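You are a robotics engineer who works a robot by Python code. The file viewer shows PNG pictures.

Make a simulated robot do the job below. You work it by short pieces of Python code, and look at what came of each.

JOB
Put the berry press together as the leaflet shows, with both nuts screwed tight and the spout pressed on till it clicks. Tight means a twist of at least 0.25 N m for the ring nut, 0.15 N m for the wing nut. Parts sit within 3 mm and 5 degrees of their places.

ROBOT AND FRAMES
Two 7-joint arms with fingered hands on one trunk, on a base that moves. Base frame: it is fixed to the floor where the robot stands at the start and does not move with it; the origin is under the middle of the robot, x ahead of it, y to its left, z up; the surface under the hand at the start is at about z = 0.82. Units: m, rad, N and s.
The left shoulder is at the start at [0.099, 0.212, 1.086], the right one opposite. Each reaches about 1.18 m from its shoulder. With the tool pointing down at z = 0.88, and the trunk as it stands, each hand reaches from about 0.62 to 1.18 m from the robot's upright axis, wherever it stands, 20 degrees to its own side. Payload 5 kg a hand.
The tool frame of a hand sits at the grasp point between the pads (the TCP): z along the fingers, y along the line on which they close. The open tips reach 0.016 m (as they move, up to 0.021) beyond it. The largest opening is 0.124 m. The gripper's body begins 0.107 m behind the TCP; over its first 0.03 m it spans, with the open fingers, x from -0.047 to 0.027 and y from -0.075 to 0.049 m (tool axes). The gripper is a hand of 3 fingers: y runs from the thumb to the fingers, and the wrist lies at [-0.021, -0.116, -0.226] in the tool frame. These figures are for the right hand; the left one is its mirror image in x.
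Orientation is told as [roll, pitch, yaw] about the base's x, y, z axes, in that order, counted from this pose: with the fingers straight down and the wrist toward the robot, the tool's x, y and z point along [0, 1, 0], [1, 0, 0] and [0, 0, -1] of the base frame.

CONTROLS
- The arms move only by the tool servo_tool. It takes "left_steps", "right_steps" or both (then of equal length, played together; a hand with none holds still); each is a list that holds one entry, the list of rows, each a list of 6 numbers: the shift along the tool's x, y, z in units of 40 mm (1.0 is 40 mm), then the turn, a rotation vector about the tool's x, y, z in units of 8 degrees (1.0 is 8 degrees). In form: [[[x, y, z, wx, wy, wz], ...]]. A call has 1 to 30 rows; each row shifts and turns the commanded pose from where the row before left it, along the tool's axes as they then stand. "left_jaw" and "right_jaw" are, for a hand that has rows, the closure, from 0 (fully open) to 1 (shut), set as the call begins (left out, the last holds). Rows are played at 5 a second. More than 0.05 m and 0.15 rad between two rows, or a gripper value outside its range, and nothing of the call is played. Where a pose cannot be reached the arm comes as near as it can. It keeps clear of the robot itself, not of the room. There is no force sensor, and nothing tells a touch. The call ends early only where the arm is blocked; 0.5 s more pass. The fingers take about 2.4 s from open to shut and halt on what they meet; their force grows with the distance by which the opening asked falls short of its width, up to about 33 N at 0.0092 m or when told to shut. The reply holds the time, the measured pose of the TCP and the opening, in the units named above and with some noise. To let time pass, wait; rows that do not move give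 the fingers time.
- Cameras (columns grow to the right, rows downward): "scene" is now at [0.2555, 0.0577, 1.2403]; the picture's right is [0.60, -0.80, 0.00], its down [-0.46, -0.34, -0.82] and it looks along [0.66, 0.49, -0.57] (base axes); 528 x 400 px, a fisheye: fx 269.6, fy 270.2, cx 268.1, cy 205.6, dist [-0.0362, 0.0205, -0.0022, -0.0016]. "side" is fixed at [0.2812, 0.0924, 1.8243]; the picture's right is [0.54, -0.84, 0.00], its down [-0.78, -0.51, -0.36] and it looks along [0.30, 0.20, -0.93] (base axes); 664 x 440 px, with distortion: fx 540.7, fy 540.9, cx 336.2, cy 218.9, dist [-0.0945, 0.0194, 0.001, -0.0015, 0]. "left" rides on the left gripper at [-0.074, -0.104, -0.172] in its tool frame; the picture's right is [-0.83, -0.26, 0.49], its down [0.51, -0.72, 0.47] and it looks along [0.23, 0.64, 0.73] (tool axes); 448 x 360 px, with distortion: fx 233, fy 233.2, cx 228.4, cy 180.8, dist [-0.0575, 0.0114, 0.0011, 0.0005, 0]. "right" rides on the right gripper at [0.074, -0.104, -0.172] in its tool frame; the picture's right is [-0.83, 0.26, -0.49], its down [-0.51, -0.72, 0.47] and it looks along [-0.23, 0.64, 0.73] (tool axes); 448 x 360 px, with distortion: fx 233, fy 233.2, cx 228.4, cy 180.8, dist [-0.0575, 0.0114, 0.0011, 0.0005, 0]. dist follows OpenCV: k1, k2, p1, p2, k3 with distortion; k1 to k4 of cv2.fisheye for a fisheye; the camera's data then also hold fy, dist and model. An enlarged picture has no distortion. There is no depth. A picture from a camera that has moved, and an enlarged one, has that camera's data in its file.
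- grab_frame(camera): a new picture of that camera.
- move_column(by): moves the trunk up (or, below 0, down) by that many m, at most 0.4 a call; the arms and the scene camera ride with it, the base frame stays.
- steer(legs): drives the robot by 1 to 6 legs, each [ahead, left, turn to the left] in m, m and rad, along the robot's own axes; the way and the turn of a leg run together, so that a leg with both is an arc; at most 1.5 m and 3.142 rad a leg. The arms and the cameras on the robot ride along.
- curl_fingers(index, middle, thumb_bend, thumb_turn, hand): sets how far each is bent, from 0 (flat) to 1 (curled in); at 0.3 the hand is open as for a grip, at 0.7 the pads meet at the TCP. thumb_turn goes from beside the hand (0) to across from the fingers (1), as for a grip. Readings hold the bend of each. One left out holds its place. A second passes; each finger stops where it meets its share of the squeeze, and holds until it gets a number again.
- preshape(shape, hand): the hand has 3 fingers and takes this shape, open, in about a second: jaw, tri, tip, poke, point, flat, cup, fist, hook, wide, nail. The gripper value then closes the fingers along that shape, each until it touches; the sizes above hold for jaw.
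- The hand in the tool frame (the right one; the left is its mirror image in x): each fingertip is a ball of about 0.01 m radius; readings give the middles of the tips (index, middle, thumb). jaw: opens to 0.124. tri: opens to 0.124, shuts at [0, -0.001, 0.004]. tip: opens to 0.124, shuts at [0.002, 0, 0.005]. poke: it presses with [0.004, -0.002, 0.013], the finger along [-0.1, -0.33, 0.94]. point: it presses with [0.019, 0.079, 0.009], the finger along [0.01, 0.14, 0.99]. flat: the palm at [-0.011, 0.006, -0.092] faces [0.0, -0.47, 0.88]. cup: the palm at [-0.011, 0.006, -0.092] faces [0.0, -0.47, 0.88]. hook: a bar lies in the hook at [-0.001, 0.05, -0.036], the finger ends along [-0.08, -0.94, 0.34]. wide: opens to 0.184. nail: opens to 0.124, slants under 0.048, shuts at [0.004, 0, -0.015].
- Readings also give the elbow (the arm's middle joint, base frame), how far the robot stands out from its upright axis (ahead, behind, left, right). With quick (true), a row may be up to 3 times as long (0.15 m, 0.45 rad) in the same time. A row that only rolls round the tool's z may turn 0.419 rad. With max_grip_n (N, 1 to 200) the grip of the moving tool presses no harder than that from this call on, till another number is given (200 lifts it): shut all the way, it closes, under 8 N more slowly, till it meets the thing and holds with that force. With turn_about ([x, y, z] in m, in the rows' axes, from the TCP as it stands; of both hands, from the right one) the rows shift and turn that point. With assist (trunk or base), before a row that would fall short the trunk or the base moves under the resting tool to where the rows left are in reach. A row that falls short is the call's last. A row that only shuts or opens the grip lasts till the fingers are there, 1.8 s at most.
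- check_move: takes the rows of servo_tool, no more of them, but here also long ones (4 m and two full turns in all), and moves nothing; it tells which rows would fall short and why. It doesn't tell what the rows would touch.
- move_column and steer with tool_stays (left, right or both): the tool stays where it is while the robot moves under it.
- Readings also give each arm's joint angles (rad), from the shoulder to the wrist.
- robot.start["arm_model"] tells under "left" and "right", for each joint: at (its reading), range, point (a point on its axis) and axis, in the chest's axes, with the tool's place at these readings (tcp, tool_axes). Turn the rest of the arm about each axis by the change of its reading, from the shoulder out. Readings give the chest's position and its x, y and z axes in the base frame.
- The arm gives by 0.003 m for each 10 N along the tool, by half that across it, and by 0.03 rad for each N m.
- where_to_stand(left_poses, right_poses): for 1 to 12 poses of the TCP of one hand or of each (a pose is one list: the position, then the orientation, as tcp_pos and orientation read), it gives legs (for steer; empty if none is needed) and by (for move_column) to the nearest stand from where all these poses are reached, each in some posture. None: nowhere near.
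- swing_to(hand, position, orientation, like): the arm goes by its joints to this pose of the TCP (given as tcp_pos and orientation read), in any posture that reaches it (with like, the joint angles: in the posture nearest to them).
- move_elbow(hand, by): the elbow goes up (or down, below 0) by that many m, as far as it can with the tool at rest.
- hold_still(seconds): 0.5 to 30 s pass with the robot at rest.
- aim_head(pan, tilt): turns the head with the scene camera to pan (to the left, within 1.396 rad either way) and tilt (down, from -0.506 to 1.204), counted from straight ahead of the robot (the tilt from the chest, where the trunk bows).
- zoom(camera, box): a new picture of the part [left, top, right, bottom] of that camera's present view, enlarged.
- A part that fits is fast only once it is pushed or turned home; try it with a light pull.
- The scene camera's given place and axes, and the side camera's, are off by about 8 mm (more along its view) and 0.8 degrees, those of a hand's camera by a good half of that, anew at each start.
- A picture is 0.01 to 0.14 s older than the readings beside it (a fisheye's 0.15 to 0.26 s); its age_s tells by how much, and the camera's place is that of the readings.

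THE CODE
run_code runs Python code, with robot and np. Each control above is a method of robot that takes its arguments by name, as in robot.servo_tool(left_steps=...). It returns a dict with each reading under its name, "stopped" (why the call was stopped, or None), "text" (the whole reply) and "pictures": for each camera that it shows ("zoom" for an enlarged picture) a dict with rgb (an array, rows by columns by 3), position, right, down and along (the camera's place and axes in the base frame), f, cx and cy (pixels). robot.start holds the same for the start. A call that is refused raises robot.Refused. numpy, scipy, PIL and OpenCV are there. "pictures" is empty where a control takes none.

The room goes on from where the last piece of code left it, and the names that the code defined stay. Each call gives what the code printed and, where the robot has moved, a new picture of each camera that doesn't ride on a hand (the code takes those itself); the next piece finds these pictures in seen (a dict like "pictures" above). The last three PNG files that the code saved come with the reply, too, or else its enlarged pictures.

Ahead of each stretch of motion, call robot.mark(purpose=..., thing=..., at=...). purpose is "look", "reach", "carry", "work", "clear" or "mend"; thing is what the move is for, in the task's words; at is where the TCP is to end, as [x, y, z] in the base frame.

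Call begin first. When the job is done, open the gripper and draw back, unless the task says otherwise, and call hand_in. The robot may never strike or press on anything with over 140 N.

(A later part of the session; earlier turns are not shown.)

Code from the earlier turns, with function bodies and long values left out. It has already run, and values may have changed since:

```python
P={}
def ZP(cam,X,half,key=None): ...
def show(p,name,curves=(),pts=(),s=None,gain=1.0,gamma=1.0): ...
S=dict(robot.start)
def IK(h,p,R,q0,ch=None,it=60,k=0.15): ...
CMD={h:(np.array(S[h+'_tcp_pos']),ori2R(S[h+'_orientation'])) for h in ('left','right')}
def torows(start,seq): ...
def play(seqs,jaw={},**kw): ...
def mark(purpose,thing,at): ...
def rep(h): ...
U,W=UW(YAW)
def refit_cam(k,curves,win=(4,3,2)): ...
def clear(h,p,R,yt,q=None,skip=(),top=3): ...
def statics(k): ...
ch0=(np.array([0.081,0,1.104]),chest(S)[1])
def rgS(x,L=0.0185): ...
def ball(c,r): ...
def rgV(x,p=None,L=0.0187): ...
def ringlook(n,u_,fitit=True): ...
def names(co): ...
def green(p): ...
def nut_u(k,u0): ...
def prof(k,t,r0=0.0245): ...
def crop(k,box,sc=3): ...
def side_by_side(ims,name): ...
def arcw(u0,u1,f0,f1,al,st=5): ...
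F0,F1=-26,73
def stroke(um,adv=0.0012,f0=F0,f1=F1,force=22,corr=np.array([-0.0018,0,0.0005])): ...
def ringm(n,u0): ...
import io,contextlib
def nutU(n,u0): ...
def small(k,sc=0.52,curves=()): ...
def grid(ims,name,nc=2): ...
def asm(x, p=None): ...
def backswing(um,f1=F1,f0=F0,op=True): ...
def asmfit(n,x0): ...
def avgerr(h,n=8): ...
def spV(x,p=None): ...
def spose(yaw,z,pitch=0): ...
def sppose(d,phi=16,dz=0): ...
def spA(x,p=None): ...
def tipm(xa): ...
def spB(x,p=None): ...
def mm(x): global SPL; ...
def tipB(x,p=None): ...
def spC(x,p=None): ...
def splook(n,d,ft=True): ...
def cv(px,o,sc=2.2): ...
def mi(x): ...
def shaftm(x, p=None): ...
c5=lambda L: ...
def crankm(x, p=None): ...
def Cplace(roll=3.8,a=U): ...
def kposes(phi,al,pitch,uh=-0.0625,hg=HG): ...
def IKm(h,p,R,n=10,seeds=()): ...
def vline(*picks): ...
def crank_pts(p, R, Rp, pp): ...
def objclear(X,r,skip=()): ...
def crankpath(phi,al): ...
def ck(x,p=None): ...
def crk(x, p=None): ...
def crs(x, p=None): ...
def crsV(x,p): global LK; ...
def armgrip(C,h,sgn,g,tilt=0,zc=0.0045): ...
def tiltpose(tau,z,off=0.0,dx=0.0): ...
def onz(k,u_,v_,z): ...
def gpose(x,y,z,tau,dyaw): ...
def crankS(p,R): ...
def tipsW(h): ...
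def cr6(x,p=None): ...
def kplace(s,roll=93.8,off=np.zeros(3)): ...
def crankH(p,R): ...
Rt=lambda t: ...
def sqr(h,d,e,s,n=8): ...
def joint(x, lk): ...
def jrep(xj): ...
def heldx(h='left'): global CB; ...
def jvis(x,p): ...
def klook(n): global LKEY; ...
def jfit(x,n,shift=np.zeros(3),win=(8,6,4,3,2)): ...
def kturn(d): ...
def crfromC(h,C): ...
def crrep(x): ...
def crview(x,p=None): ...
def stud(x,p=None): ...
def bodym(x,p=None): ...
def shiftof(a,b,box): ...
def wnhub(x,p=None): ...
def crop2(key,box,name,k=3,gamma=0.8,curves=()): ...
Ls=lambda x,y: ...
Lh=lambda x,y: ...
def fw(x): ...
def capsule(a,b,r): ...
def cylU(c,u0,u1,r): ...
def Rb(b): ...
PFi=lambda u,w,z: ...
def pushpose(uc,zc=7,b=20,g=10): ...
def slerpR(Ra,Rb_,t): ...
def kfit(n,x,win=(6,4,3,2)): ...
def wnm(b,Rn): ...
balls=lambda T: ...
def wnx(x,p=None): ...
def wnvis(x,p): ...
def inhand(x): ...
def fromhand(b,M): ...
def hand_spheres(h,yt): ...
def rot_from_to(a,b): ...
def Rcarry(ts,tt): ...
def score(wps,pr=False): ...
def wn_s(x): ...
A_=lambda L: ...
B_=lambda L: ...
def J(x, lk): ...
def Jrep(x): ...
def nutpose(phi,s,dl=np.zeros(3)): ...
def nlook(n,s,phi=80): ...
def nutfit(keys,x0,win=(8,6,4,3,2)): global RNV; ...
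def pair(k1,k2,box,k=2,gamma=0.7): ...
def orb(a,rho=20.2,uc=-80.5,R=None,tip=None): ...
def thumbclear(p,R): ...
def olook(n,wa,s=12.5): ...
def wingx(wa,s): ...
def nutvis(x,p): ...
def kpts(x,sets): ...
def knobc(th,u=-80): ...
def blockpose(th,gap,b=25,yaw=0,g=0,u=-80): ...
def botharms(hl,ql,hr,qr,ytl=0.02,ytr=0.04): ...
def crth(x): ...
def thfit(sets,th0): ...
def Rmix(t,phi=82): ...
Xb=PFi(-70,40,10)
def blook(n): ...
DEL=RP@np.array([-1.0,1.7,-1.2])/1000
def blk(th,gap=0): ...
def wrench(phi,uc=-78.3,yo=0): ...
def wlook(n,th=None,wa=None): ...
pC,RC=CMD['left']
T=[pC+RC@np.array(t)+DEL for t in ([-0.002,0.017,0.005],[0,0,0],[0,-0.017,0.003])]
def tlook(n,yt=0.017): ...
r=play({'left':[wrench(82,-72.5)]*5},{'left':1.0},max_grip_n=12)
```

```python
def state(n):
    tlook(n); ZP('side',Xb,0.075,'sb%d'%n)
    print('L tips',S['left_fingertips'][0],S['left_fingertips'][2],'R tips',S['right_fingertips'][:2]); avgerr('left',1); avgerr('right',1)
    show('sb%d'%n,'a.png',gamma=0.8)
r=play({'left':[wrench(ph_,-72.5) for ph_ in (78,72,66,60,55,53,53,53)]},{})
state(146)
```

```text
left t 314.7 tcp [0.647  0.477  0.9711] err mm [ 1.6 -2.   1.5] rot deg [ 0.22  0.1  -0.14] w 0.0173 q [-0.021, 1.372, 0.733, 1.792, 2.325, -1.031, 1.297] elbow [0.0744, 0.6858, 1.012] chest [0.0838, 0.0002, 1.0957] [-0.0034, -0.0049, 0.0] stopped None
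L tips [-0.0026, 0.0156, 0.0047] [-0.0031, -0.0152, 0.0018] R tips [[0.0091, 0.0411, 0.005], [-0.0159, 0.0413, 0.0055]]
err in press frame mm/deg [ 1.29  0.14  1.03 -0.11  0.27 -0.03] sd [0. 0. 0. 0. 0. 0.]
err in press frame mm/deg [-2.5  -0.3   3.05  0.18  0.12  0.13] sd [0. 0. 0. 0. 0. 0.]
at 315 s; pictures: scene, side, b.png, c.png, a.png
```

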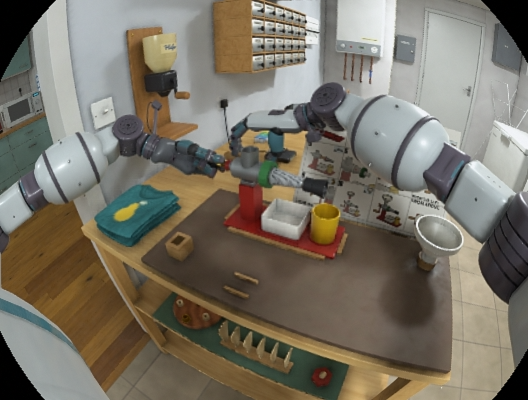

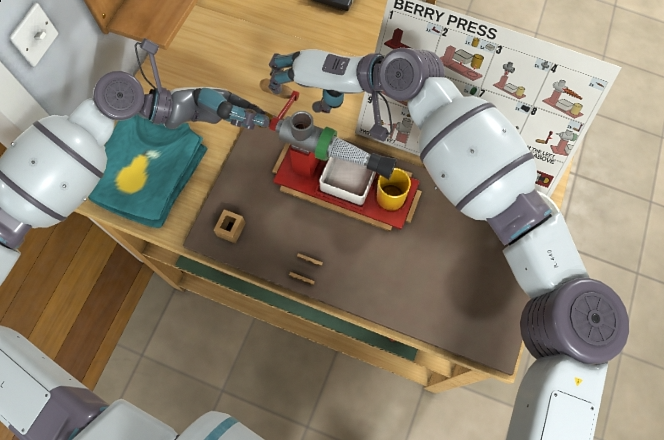

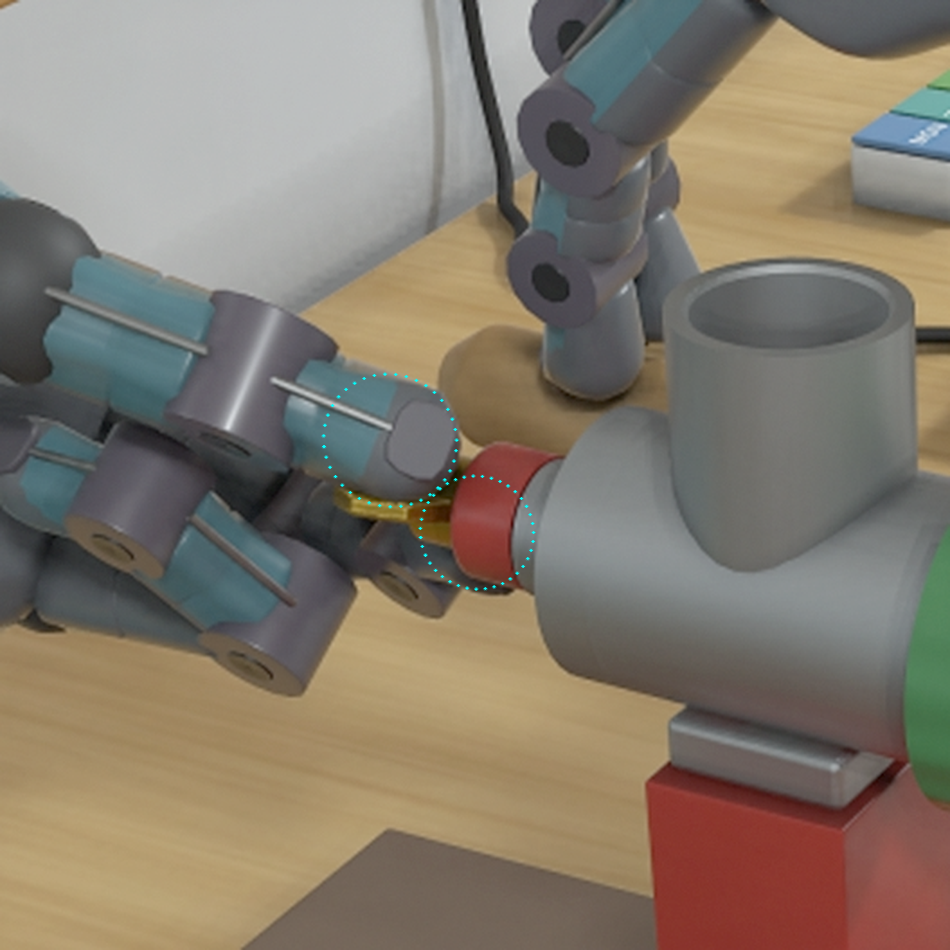

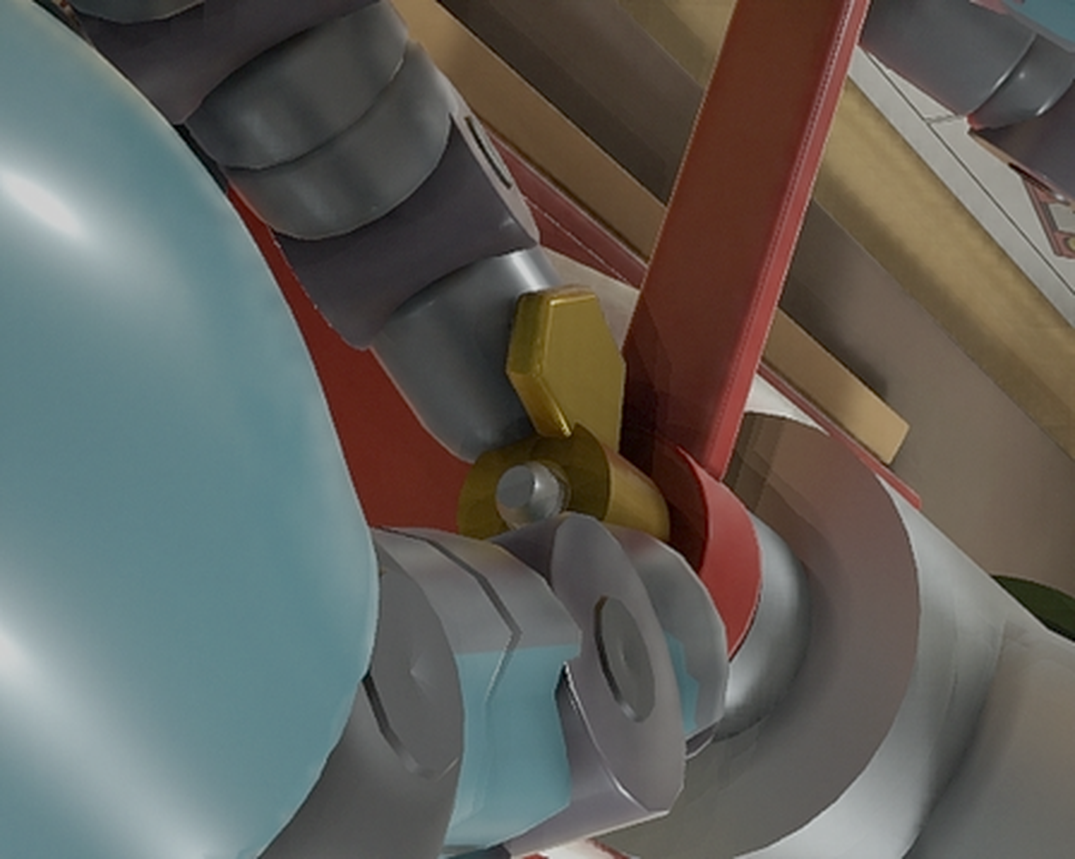

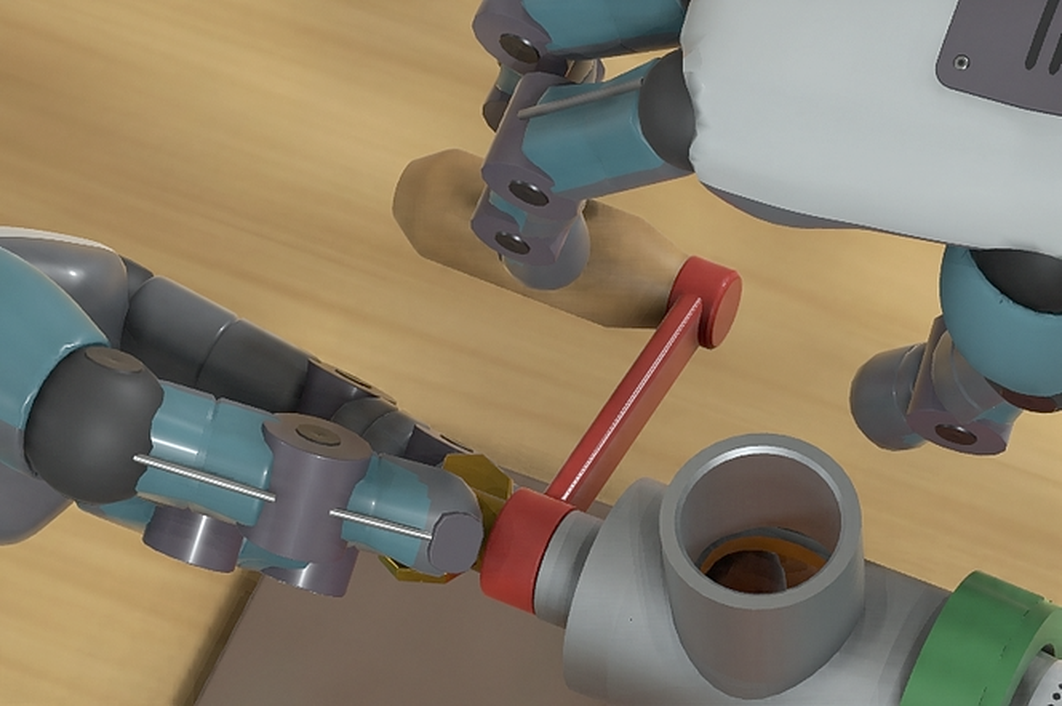

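```python
r=play({'left':[wrench(ph_,-72.7) for ph_ in (49,44,39,34,30,28,28,28)]},{})
print(clear('left',CMD['left'][0]+DEL,CMD['left'][1],0.017,S['left_joint angles'],('wdisc','shaft','khub','karm','knob','boss','barrel','neck','post'),3))
state(147)
```

```text
left t 316.6 tcp [0.6471 0.4774 0.9707] err mm [ 1.9 -1.8  1.2] rot deg [ 0.    0.19 -0.02] w 0.016 q [0.115, 1.229, 0.63, 1.838, 2.328, -0.857, 0.897] elbow [0.0556, 0.6695, 0.9485] chest [0.0838, 0.0002, 1.0957] [-0.0034, -0.0049, 0.0] stopped None
[(59, 'cloth', 'fore0.16'), (72, 'wall', 'fore0.16'), (91, 'mat', 'palm0')]
L tips [-0.0015, 0.0156, 0.0045] [-0.004, -0.0149, 0.0028] R tips [[0.0091, 0.0411, 0.005], [-0.0152, 0.0415, 0.0044]]
err in press frame mm/deg [ 1.01  0.14  0.92 -0.26  0.28 -0.16] sd [0. 0. 0. 0. 0. 0.]
err in press frame mm/deg [-2.72 -0.48  3.19  0.19  0.17  0.14] sd [0. 0. 0. 0. 0. 0.]
at 317 s; pictures: scene, side, b.png, c.png, a.png
```

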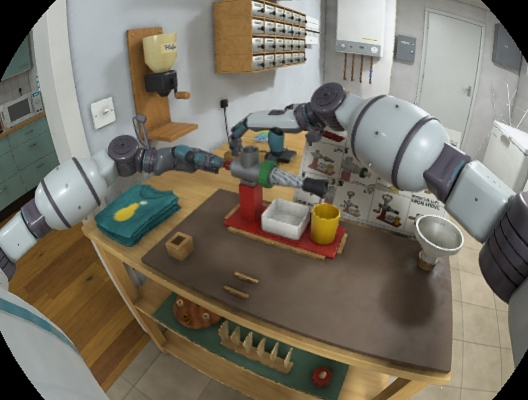

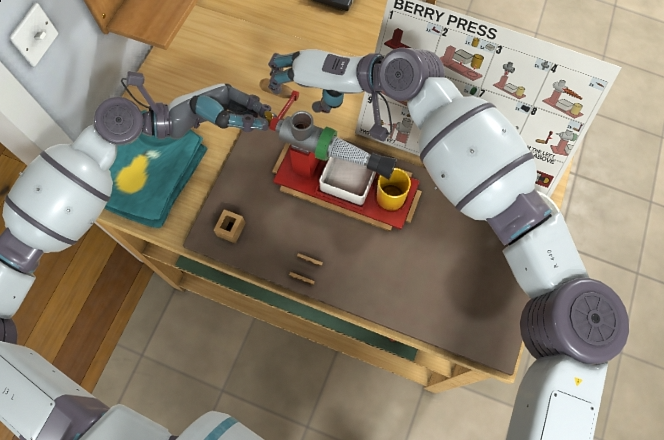

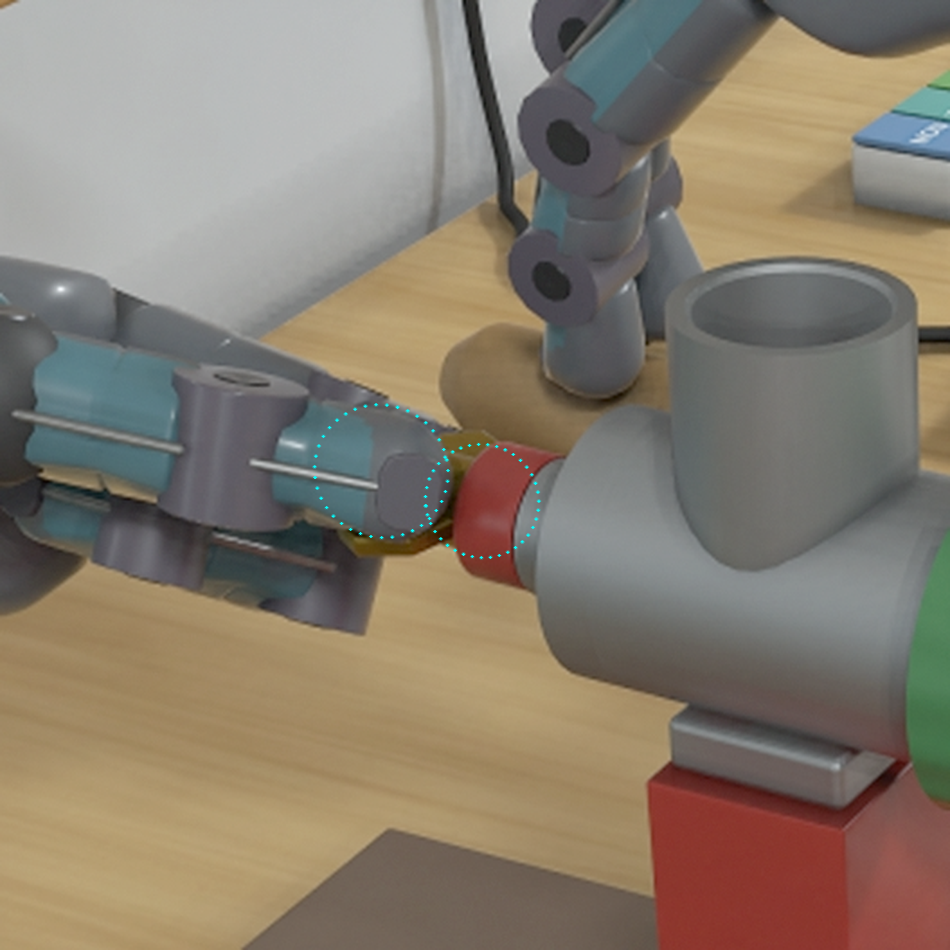

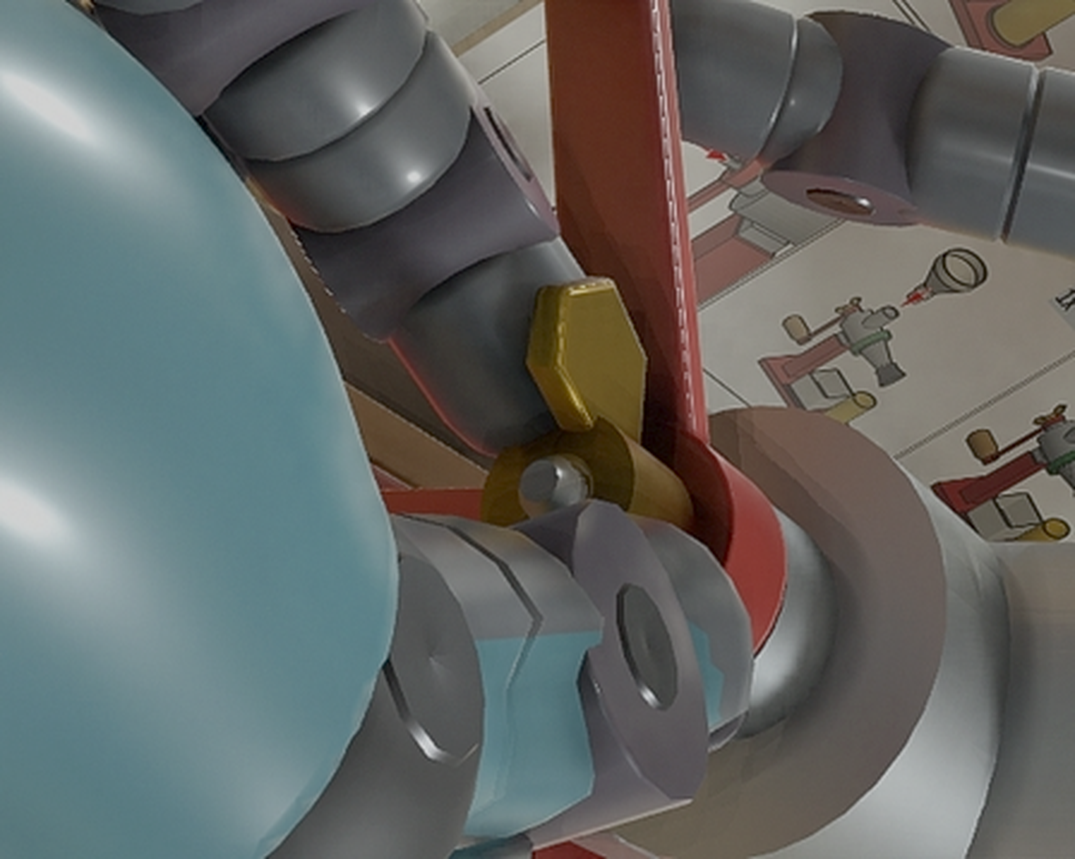

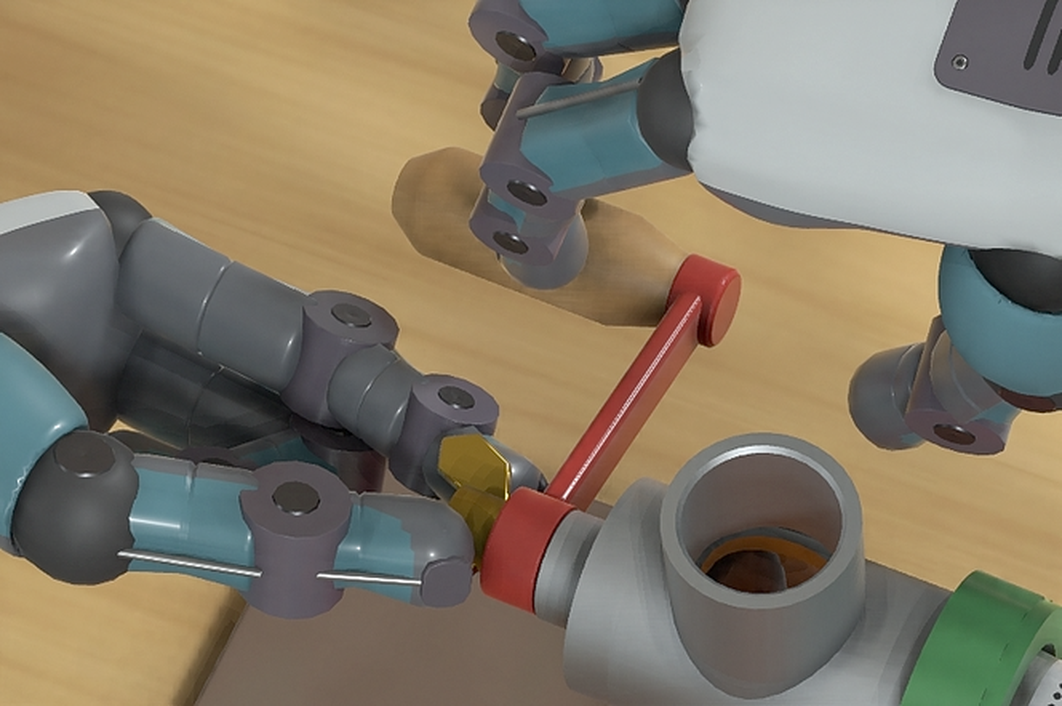

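```python
import linecache
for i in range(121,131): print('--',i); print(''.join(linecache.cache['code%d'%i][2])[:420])
print(F0,F1)
ql=np.array(S['left_joint angles']); QL={}
for phi in (28,22,16,10,4):
    p,R=wrench(phi,-72.7); ql,e,m,pts=IK('left',p,R,ql,ch0,it=10,k=0.008); QL[phi]=ql
    print(phi,round(m,2),np.round(pts[3],2),clear('left',p+DEL,R,0.016,ql,('wdisc','shaft','khub','karm','knob','boss','barrel','neck','post'),2),botharms((p,R),ql,CMD['right'],S['right_joint angles'],0.016))
def blk2(th,g):
    p,R=blockpose(th,-4,25,0,g); return p+W*0.0015,R
q=np.array(S['right_joint angles'])
for th,g in((76,4),(68,-1),(60,-6),(52,-11),(44,-15),(36,-18)):
    p,R=blk2(th,g); q,e,m,pts=IK('right',p,R,q,ch0,it=12,k=0.012)
    print(th,g,'e%.3f m%.2f'%(e,m),np.round(q,2),clear('right',p,R,0.04,q,('knob','karm','wdisc'),3),botharms(wrench(28,-72.7),QL[28],(p,R),q,0.016),botharms(wrench(60,-72.7),QL[28],(p,R),q,0.016))
```

```text
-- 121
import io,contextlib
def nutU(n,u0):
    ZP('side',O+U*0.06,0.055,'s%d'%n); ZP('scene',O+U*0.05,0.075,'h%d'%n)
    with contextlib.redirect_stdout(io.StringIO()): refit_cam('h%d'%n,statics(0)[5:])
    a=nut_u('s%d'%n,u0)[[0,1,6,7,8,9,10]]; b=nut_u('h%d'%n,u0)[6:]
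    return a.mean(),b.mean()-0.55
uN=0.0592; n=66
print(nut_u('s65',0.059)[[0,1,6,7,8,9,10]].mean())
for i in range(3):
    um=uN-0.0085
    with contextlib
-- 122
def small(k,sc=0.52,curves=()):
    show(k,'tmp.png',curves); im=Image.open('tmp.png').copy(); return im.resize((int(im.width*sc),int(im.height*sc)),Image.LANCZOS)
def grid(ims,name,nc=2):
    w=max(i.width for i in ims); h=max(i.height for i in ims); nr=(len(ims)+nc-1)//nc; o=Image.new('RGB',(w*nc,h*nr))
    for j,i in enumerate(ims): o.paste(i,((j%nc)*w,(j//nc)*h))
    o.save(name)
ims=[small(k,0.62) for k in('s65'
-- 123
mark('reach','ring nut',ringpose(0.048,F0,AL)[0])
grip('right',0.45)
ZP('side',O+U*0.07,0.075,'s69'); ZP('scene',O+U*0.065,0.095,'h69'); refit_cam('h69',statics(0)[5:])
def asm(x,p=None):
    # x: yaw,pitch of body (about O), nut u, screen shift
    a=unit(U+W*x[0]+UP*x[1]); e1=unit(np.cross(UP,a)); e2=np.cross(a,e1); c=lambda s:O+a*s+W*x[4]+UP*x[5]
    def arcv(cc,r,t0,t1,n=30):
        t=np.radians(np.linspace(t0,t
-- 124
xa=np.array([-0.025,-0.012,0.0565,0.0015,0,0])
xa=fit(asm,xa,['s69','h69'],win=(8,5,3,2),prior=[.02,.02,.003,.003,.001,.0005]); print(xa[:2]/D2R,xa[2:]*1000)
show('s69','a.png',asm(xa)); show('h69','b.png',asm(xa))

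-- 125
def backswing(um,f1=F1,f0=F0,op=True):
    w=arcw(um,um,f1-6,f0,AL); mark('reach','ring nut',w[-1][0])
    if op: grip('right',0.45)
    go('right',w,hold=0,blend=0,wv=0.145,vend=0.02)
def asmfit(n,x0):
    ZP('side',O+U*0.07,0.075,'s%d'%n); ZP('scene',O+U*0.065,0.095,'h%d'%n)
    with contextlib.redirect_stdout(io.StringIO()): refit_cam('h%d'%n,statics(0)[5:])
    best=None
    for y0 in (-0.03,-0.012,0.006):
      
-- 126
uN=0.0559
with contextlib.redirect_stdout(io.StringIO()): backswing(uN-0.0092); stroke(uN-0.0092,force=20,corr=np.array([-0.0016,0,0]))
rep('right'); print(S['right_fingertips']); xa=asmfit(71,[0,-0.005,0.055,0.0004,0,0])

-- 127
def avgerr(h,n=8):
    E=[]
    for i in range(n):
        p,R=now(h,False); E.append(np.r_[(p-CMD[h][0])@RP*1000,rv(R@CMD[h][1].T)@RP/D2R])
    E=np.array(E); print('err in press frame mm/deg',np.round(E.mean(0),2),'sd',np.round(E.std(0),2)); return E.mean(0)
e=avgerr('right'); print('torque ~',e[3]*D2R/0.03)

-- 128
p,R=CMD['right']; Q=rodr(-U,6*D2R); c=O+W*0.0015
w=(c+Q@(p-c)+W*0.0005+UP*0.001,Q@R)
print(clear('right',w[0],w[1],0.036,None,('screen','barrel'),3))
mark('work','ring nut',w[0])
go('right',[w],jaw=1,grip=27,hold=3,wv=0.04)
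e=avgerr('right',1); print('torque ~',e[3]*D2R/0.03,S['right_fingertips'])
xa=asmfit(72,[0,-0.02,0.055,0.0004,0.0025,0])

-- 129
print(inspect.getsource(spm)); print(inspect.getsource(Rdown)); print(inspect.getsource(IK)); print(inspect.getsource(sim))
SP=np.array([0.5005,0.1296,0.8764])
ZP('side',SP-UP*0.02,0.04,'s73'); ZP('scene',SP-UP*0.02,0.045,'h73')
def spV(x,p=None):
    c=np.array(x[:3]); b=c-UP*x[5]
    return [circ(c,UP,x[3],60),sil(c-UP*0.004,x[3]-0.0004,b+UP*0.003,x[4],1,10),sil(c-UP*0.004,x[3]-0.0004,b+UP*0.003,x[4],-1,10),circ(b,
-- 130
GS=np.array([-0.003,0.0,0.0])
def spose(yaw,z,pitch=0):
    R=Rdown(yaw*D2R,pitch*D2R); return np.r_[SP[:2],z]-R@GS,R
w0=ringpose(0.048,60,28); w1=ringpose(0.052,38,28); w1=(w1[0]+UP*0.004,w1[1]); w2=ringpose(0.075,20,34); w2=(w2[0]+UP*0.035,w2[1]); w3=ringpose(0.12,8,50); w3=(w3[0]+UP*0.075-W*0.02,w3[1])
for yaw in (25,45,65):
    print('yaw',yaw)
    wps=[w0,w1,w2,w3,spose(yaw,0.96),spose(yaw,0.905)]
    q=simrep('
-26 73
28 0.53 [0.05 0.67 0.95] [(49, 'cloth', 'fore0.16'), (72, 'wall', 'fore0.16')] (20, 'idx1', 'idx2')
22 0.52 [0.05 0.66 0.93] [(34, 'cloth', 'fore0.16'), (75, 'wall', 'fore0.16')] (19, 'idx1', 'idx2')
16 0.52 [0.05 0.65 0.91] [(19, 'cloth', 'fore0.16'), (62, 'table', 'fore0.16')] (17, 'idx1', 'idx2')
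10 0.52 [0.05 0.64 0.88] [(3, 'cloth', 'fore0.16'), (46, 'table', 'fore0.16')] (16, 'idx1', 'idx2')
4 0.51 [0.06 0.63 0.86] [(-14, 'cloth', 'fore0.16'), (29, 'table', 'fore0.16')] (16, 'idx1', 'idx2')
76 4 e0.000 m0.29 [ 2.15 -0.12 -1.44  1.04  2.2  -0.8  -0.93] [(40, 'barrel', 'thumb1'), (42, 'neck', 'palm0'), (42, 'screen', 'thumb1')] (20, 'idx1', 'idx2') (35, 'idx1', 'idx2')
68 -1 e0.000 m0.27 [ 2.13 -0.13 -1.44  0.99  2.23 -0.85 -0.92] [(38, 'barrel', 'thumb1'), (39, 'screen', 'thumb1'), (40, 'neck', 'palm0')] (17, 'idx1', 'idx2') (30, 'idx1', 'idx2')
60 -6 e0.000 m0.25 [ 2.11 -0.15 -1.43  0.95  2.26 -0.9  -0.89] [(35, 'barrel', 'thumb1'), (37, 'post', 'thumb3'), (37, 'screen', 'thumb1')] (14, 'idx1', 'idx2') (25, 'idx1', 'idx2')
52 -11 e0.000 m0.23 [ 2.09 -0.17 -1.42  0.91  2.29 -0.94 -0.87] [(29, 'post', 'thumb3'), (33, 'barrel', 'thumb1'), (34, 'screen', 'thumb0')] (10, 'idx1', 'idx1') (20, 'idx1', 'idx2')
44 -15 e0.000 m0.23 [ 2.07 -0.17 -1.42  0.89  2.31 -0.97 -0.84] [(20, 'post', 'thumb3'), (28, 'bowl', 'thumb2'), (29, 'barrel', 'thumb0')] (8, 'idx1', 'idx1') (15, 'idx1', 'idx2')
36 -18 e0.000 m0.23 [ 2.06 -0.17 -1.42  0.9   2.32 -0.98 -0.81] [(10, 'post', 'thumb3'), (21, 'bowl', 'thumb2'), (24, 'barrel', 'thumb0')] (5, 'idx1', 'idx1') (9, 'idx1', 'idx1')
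at 317 s; pictures: none, as the robot has not moved
```

```python
def lfull(key):
    g=robot.grab_frame(camera='left')['pictures']['left']; g['cam']='left'; P[key]=g
    z=robot.zoom(camera='left',box=[224,60,448,240])['pictures']['zoom']; z['cam']='left'; P[key+'z']=z
lfull('lf147')
Rs=[blk2(th,4-(76-th)*0.64) for th in (74,71,67,63,59,56,55,55,55)]
print(robot.check_move(right_steps=[torows(CMD['right'],Rs)])['text'][:200])
mark('work','crank',Rs[-1][0])
r=play({'right':Rs},{})
rep('left'); state(148); lfull('lf148')
```

```text
every row is in reach
right fingertips at the last pose, as now bent (base frame): [[0.708, 0.497, 0.943], [0.732, 0.502, 0.94], [0.725, 0.423, 0.909]]
right t 318.6 tcp [0.7208 0.4606 0.9287] err mm [-0.9  2.1  2.2] rot deg [ 0.01 -0.07 -0.11] w 0.0621 q [2.114, -0.162, -1.428, 0.923, 2.29, -0.925, -0.869] elbow [0.5622, -0.0989, 1.0519] chest [0.0829, -0.0001, 1.0991] [-0.0034, -0.0049, 0.0] stopped None
left t 318.6 tcp [0.6474 0.4773 0.9707] err mm [ 2.2 -1.9  1.2] rot deg [-0.03  0.36 -0.02] w 0.0171 q [0.115, 1.229, 0.62, 1.834, 2.33, -0.853, 0.894] elbow [0.0553, 0.6677, 0.9517] chest [0.0829, -0.0001, 1.0991] [-0.0034, -0.0049, 0.0] stopped None
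L tips [-0.0015, 0.0156, 0.0045] [-0.0038, -0.0153, 0.0023] R tips [[0.0091, 0.0411, 0.005], [-0.0148, 0.0407, 0.0047]]
err in press frame mm/deg [ 1.12  0.46  0.75 -0.44  0.24 -0.1 ] sd [0. 0. 0. 0. 0. 0.]
err in press frame mm/deg [-1.66 -0.97  2.04  0.02  0.2  -0.02] sd [0. 0. 0. 0. 0. 0.]
at 319 s; pictures: scene, side, b.png, c.png, a.png
```

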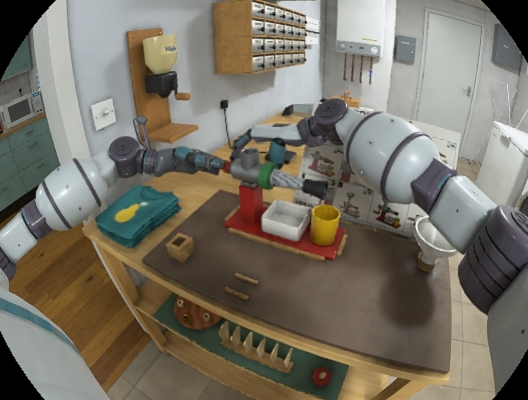

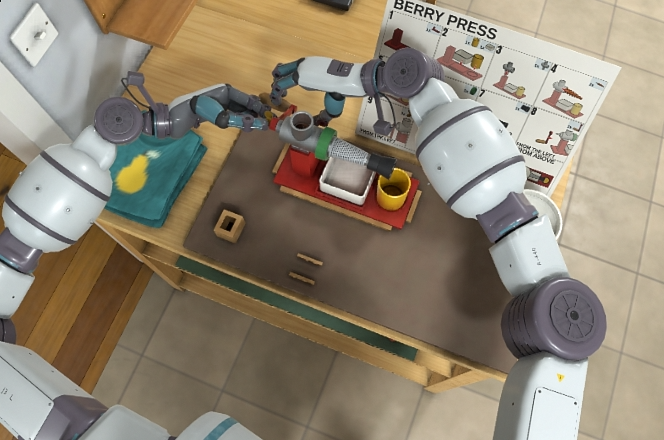

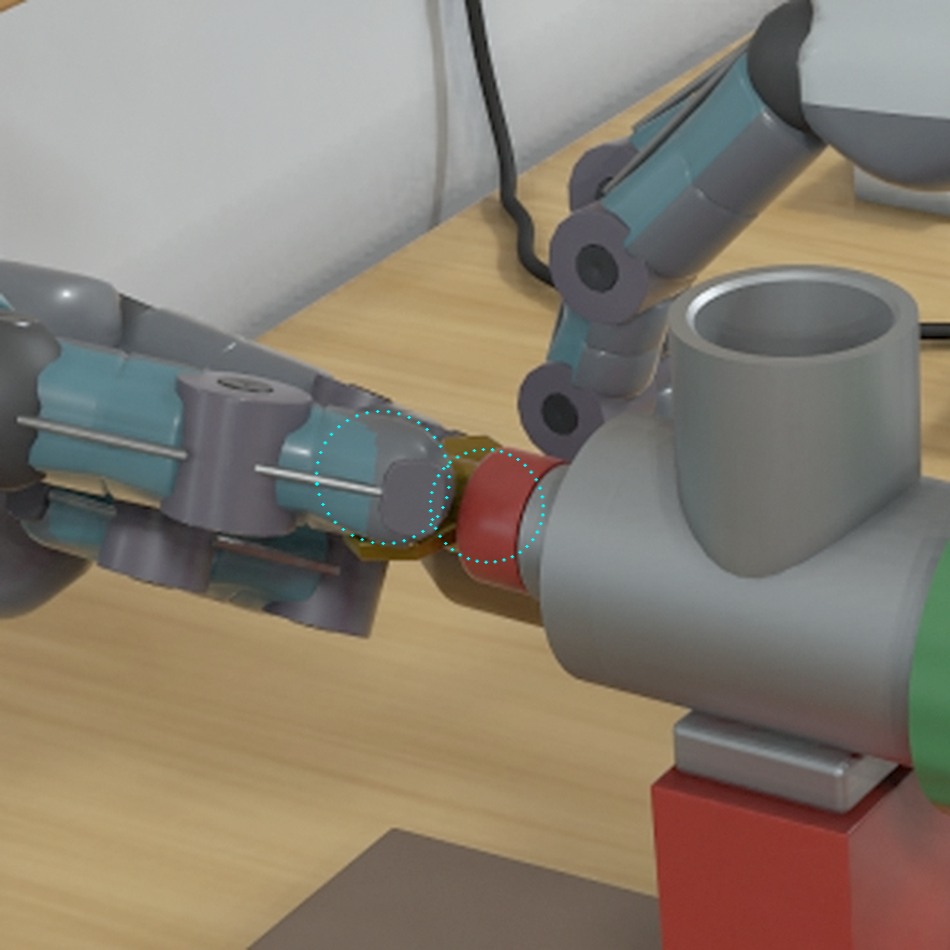

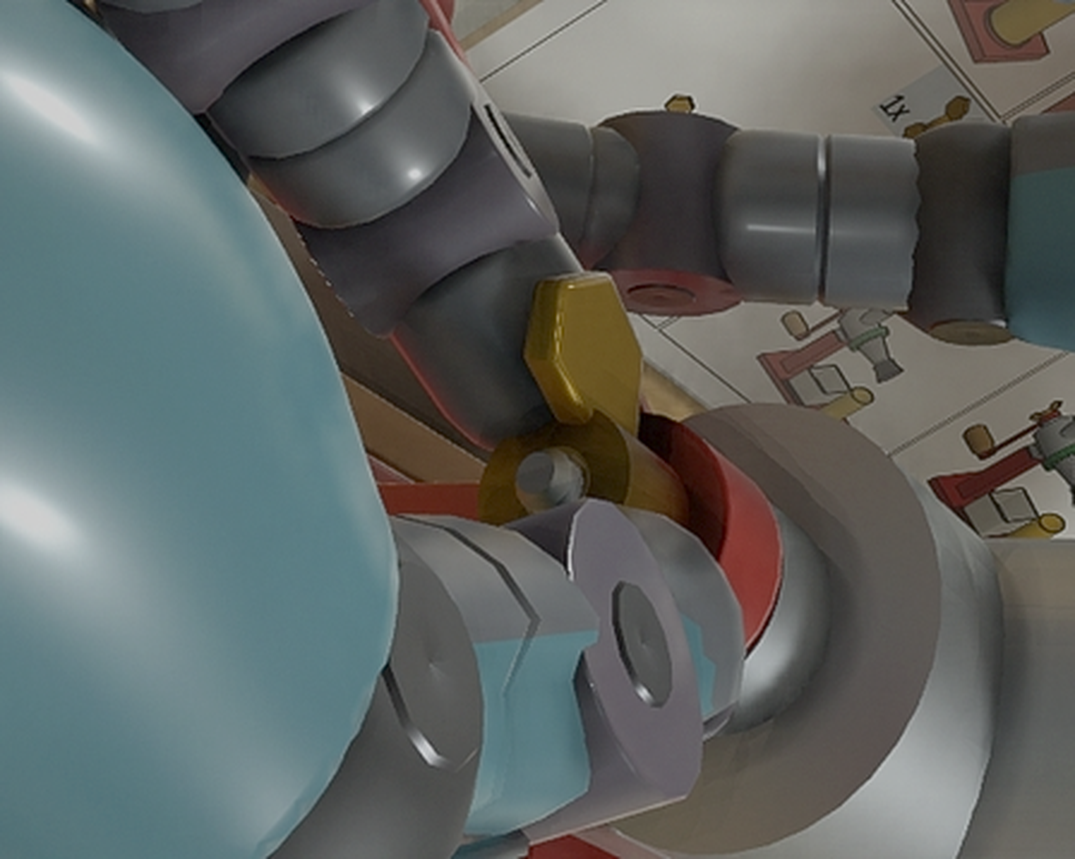

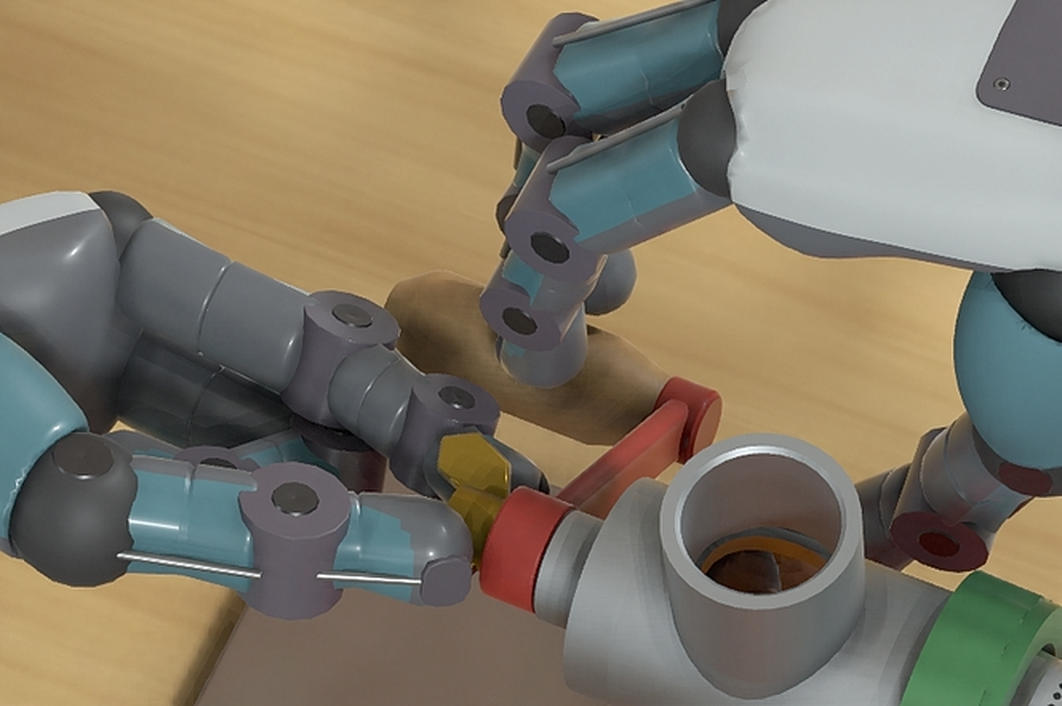

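```python
import inspect
e=avgerr('left',8); e2=avgerr('right',8)
```

```text
err in press frame mm/deg [ 1.12  0.46  0.75 -0.44  0.24 -0.1 ] sd [0. 0. 0. 0. 0. 0.]
err in press frame mm/deg [-1.66 -0.97  2.04  0.02  0.2  -0.02] sd [0. 0. 0. 0. 0. 0.]
at 319 s; pictures: none, as the robot has not moved
```

```python
print(S['left_gripper_width'],S['right_gripper_width'],S['left_fingertips'],S['right_fingertips'])
qL=np.array(S['left_joint angles']); qR=np.array(S['right_joint angles'])
pL=wrench(28,-72.7); pR=blk2(55,4-21*0.64)
print(np.round((pL[0]-CMD['left'][0])*1000,2),np.round((pR[0]-CMD['right'][0])*1000,2))
for phi,th,g in [(28,55,-9.44),(24,50,-12),(22,48,-13),(22,45,-15),(20,45,-15),(20,42,-17)]:
    pL=wrench(phi,-72.7); pR=blk2(th,g)
    a=IK('left',*pL,qL,ch0); b=IK('right',*pR,qR,ch0)
    ql=a[0]; qr=b[0]
    print(phi,th,g,a[1:],b[1:],botharms(pL,ql,pR,qr,0.02,0.04))
    print('   L',clear('left',*pL,0.02,ql,skip=('wdisc','shaft','khub','karm','knob'),top=4))
    print('   R',clear('right',*pR,0.04,qr,skip=('karm','knob'),top=4))
```

```text
0.0171 0.0621 [[-0.0015, 0.0156, 0.0045], [0.0113, -0.0033, -0.0711], [-0.0038, -0.0153, 0.0023]] [[0.0091, 0.0411, 0.005], [-0.0148, 0.0407, 0.0047], [0.0, -0.0422, 0.003]]
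[0. 0. 0.] [0. 0. 0.]
28 55 -9.44 (np.float64(3.0507952018388644e-16), 0.6837239616922479, array([[0.0972, 0.1279, 1.0923],
       [0.0972, 0.2117, 1.0923],
       [0.079 , 0.3374, 1.0254],
       [0.0704, 0.6396, 0.8769],
       [0.2084, 0.6746, 0.9082],
       [0.4926, 0.6796, 1.0051],
       [0.5296, 0.642 , 0.9895]])) (np.float64(3.123465268016569e-16), 0.2169526130179653, array([[ 0.0972, -0.128 ,  1.0923],
       [ 0.0972, -0.2117,  1.0923],
       [ 0.2359, -0.1854,  1.0661],
       [ 0.5553, -0.0905,  1.0174],
       [ 0.6557,  0.0148,  1.0276],
       [ 0.8051,  0.2706,  1.0763],
       [ 0.7918,  0.3175,  1.0508]])) (10, 'idx1', 'idx1')
   L [(12, 'boss', 'idx2'), (21, 'cloth', 'fore0.20'), (23, 'barrel', 'thumb3'), (43, 'neck', 'thumb3')]
   R [(32, 'post', 'thumb3'), (33, 'wdisc', 'idx1'), (34, 'barrel', 'thumb1'), (36, 'screen', 'thumb0')]
24 50 -12 (np.float64(3.997112993929116e-16), 0.6821292209759979, array([[0.0972, 0.1279, 1.0923],
       [0.0972, 0.2117, 1.0923],
       [0.079 , 0.3352, 1.0214],
       [0.0705, 0.6328, 0.8638],
       [0.2077, 0.6695, 0.8962],
       [0.4905, 0.6792, 0.9971],
       [0.5284, 0.6418, 0.9837]])) (np.float64(5.930036689923903e-16), 0.21114205616270976, array([[ 0.0972, -0.128 ,  1.0923],
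       [ 0.0972, -0.2117,  1.0923],
       [ 0.2354, -0.1845,  1.0647],
       [ 0.5538, -0.0879,  1.0127],
       [ 0.6552,  0.0165,  1.0215],
       [ 0.8075,  0.2711,  1.0682],
       [ 0.793 ,  0.3177,  1.043 ]])) (7, 'idx1', 'idx1')
   L [(12, 'boss', 'idx2'), (12, 'cloth', 'fore0.16'), (23, 'barrel', 'thumb3'), (43, 'neck', 'thumb3')]
   R [(27, 'post', 'thumb3'), (31, 'wdisc', 'idx1'), (32, 'barrel', 'thumb1'), (33, 'screen', 'thumb0')]
22 48 -13 (np.float64(2.0593275791481674e-16), 0.681945405476506, array([[0.0972, 0.1279, 1.0923],
       [0.0972, 0.2117, 1.0923],
       [0.0792, 0.334 , 1.0193],
       [0.0709, 0.629 , 0.8569],
       [0.2078, 0.6667, 0.8899],
       [0.4896, 0.679 , 0.9931],
       [0.5279, 0.6417, 0.9807]])) (np.float64(2.789461656888825e-16), 0.20924355438708475, array([[ 0.0972, -0.128 ,  1.0923],
       [ 0.0972, -0.2117,  1.0923],
       [ 0.2353, -0.1843,  1.0641],
       [ 0.5532, -0.087 ,  1.0108],
       [ 0.6549,  0.0171,  1.019 ],
       [ 0.8082,  0.2712,  1.065 ],
       [ 0.7933,  0.3178,  1.0399]])) (7, 'idx1', 'idx1')
   L [(7, 'cloth', 'fore0.16'), (12, 'boss', 'idx2'), (23, 'barrel', 'thumb3'), (43, 'neck', 'thumb3')]
   R [(25, 'post', 'thumb3'), (30, 'wdisc', 'idx1'), (31, 'barrel', 'thumb1'), (32, 'screen', 'thumb0')]
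22 45 -15 (np.float64(2.0593275791481674e-16), 0.681945405476506, array([[0.0972, 0.1279, 1.0923],
       [0.0972, 0.2117, 1.0923],
       [0.0792, 0.334 , 1.0193],
       [0.0709, 0.629 , 0.8569],
       [0.2078, 0.6667, 0.8899],
       [0.4896, 0.679 , 0.9931],
       [0.5279, 0.6417, 0.9807]])) (np.float64(6.839547884110727e-16), 0.20362640496824524, array([[ 0.0972, -0.128 ,  1.0923],
       [ 0.0972, -0.2117,  1.0923],
       [ 0.2349, -0.1835,  1.0631],
       [ 0.552 , -0.0845,  1.0079],
       [ 0.6546,  0.0189,  1.0152],
       [ 0.8104,  0.2716,  1.0598],
       [ 0.7947,  0.3181,  1.0349]])) (6, 'idx1', 'idx1')
   L [(7, 'cloth', 'fore0.16'), (12, 'boss', 'idx2'), (23, 'barrel', 'thumb3'), (43, 'neck', 'thumb3')]
   R [(21, 'post', 'thumb3'), (29, 'bowl', 'thumb2'), (29, 'spoutf', 'fore0.13'), (30, 'barrel', 'thumb1')]
20 45 -15 (np.float64(3.641577126595186e-16), 0.6821711668073693, array([[0.0972, 0.1279, 1.0923],
       [0.0972, 0.2117, 1.0923],
       [0.0794, 0.3327, 1.0171],
       [0.0716, 0.625 , 0.85  ],
       [0.208 , 0.6638, 0.8836],
       [0.4888, 0.6789, 0.989 ],
       [0.5276, 0.6416, 0.9777]])) (np.float64(6.839547884110727e-16), 0.20362640496824524, array([[ 0.0972, -0.128 ,  1.0923],
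       [ 0.0972, -0.2117,  1.0923],
       [ 0.2349, -0.1835,  1.0631],
       [ 0.552 , -0.0845,  1.0079],
       [ 0.6546,  0.0189,  1.0152],
       [ 0.8104,  0.2716,  1.0598],
       [ 0.7947,  0.3181,  1.0349]])) (6, 'idx1', 'idx1')
   L [(2, 'cloth', 'fore0.16'), (12, 'boss', 'idx2'), (23, 'barrel', 'thumb3'), (43, 'neck', 'thumb3')]
   R [(21, 'post', 'thumb3'), (29, 'bowl', 'thumb2'), (29, 'spoutf', 'fore0.13'), (30, 'barrel', 'thumb1')]
20 42 -17 (np.float64(3.641577126595186e-16), 0.6821711668073693, array([[0.0972, 0.1279, 1.0923],
       [0.0972, 0.2117, 1.0923],
       [0.0794, 0.3327, 1.0171],
       [0.0716, 0.625 , 0.85  ],
       [0.208 , 0.6638, 0.8836],
       [0.4888, 0.6789, 0.989 ],
       [0.5276, 0.6416, 0.9777]])) (np.float64(1.8492643800567326e-16), 0.19834495840525768, array([[ 0.0972, -0.128 ,  1.0923],
       [ 0.0972, -0.2117,  1.0923],
       [ 0.2346, -0.1827,  1.0622],
       [ 0.5508, -0.0821,  1.0051],
       [ 0.6543,  0.0205,  1.0113],
       [ 0.8124,  0.272 ,  1.0545],
       [ 0.7958,  0.3183,  1.0299]])) (6, 'idx1', 'idx1')
   L [(2, 'cloth', 'fore0.16'), (12, 'boss', 'idx2'), (23, 'barrel', 'thumb3'), (43, 'neck', 'thumb3')]
   R [(18, 'post', 'thumb3'), (26, 'bowl', 'thumb2'), (26, 'spoutf', 'fore0.13'), (29, 'barrel', 'thumb0')]
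at 319 s; pictures: none, as the robot has not moved
```

```python
pL=wrench(23,-72.7); pR=blk2(46,-14.5)
a=IK('left',*pL,qL,ch0,k=0); b=IK('right',*pR,qR,ch0,k=0)
cl=clear('left',*pL,0.02,a[0],skip=('wdisc','shaft','khub','karm','knob'),top=4); cr=clear('right',*pR,0.04,b[0],skip=('karm','knob'),top=4); bb=botharms(pL,a[0],pR,b[0],0.02,0.04)
print(cl,cr,bb)
if cl[0][0]>=10 and cr[0][0]>=15 and bb[0]>=5:
    mark('work','wing nut',pL[0])
    n=6
    sl=[wrench(28-5*(i+1)/n,-72.7) for i in range(n)]; sr=[blk2(55-9*(i+1)/n,-9.44-5.06*(i+1)/n) for i in range(n)]
    sl+=[sl[-1]]*3; sr+=[sr[-1]]*3
    play({'left':sl,'right':sr})
    state(149); lfull('lf149')
```

```text
[(12, 'boss', 'idx2'), (23, 'barrel', 'thumb3'), (37, 'cloth', 'fore0.16'), (43, 'neck', 'thumb3')] [(22, 'post', 'thumb3'), (30, 'wdisc', 'idx1'), (31, 'barrel', 'thumb1'), (31, 'bowl', 'thumb2')] (7, 'idx1', 'idx1')
left t 320.5 tcp [0.6457 0.4777 0.9695] err mm [ 0.5 -1.4  0. ] rot deg [0.2  0.6  0.16] w 0.0166 q [0.15, 1.194, 0.599, 1.841, 2.325, -0.833, 0.813] elbow [0.0524, 0.6632, 0.9324] chest [0.0829, -0.0, 1.0991] [-0.0034, -0.0049, 0.0] stopped None
right t 320.5 tcp [0.714  0.4594 0.9186] err mm [0.  2.4 2.3] rot deg [ 0.49 -0.01  0.23] w 0.0624 q [2.089, -0.178, -1.415, 0.888, 2.314, -0.972, -0.841] elbow [0.5621, -0.0932, 1.0402] chest [0.0829, -0.0, 1.0991] [-0.0034, -0.0049, 0.0] stopped None
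L tips [-0.0026, 0.0173, 0.0052] [-0.005, -0.015, 0.0013] R tips [[0.0093, 0.0398, 0.005], [-0.0155, 0.041, 0.005]]
err in press frame mm/deg [ 1.46  0.56 -0.24 -0.6   0.43  0.12] sd [0. 0. 0. 0. 0. 0.]
err in press frame mm/deg [-1.96 -1.77  3.66 -0.02  0.57  0.14] sd [0. 0. 0. 0. 0. 0.]
at 321 s; pictures: scene, side, b.png, c.png, a.png
```

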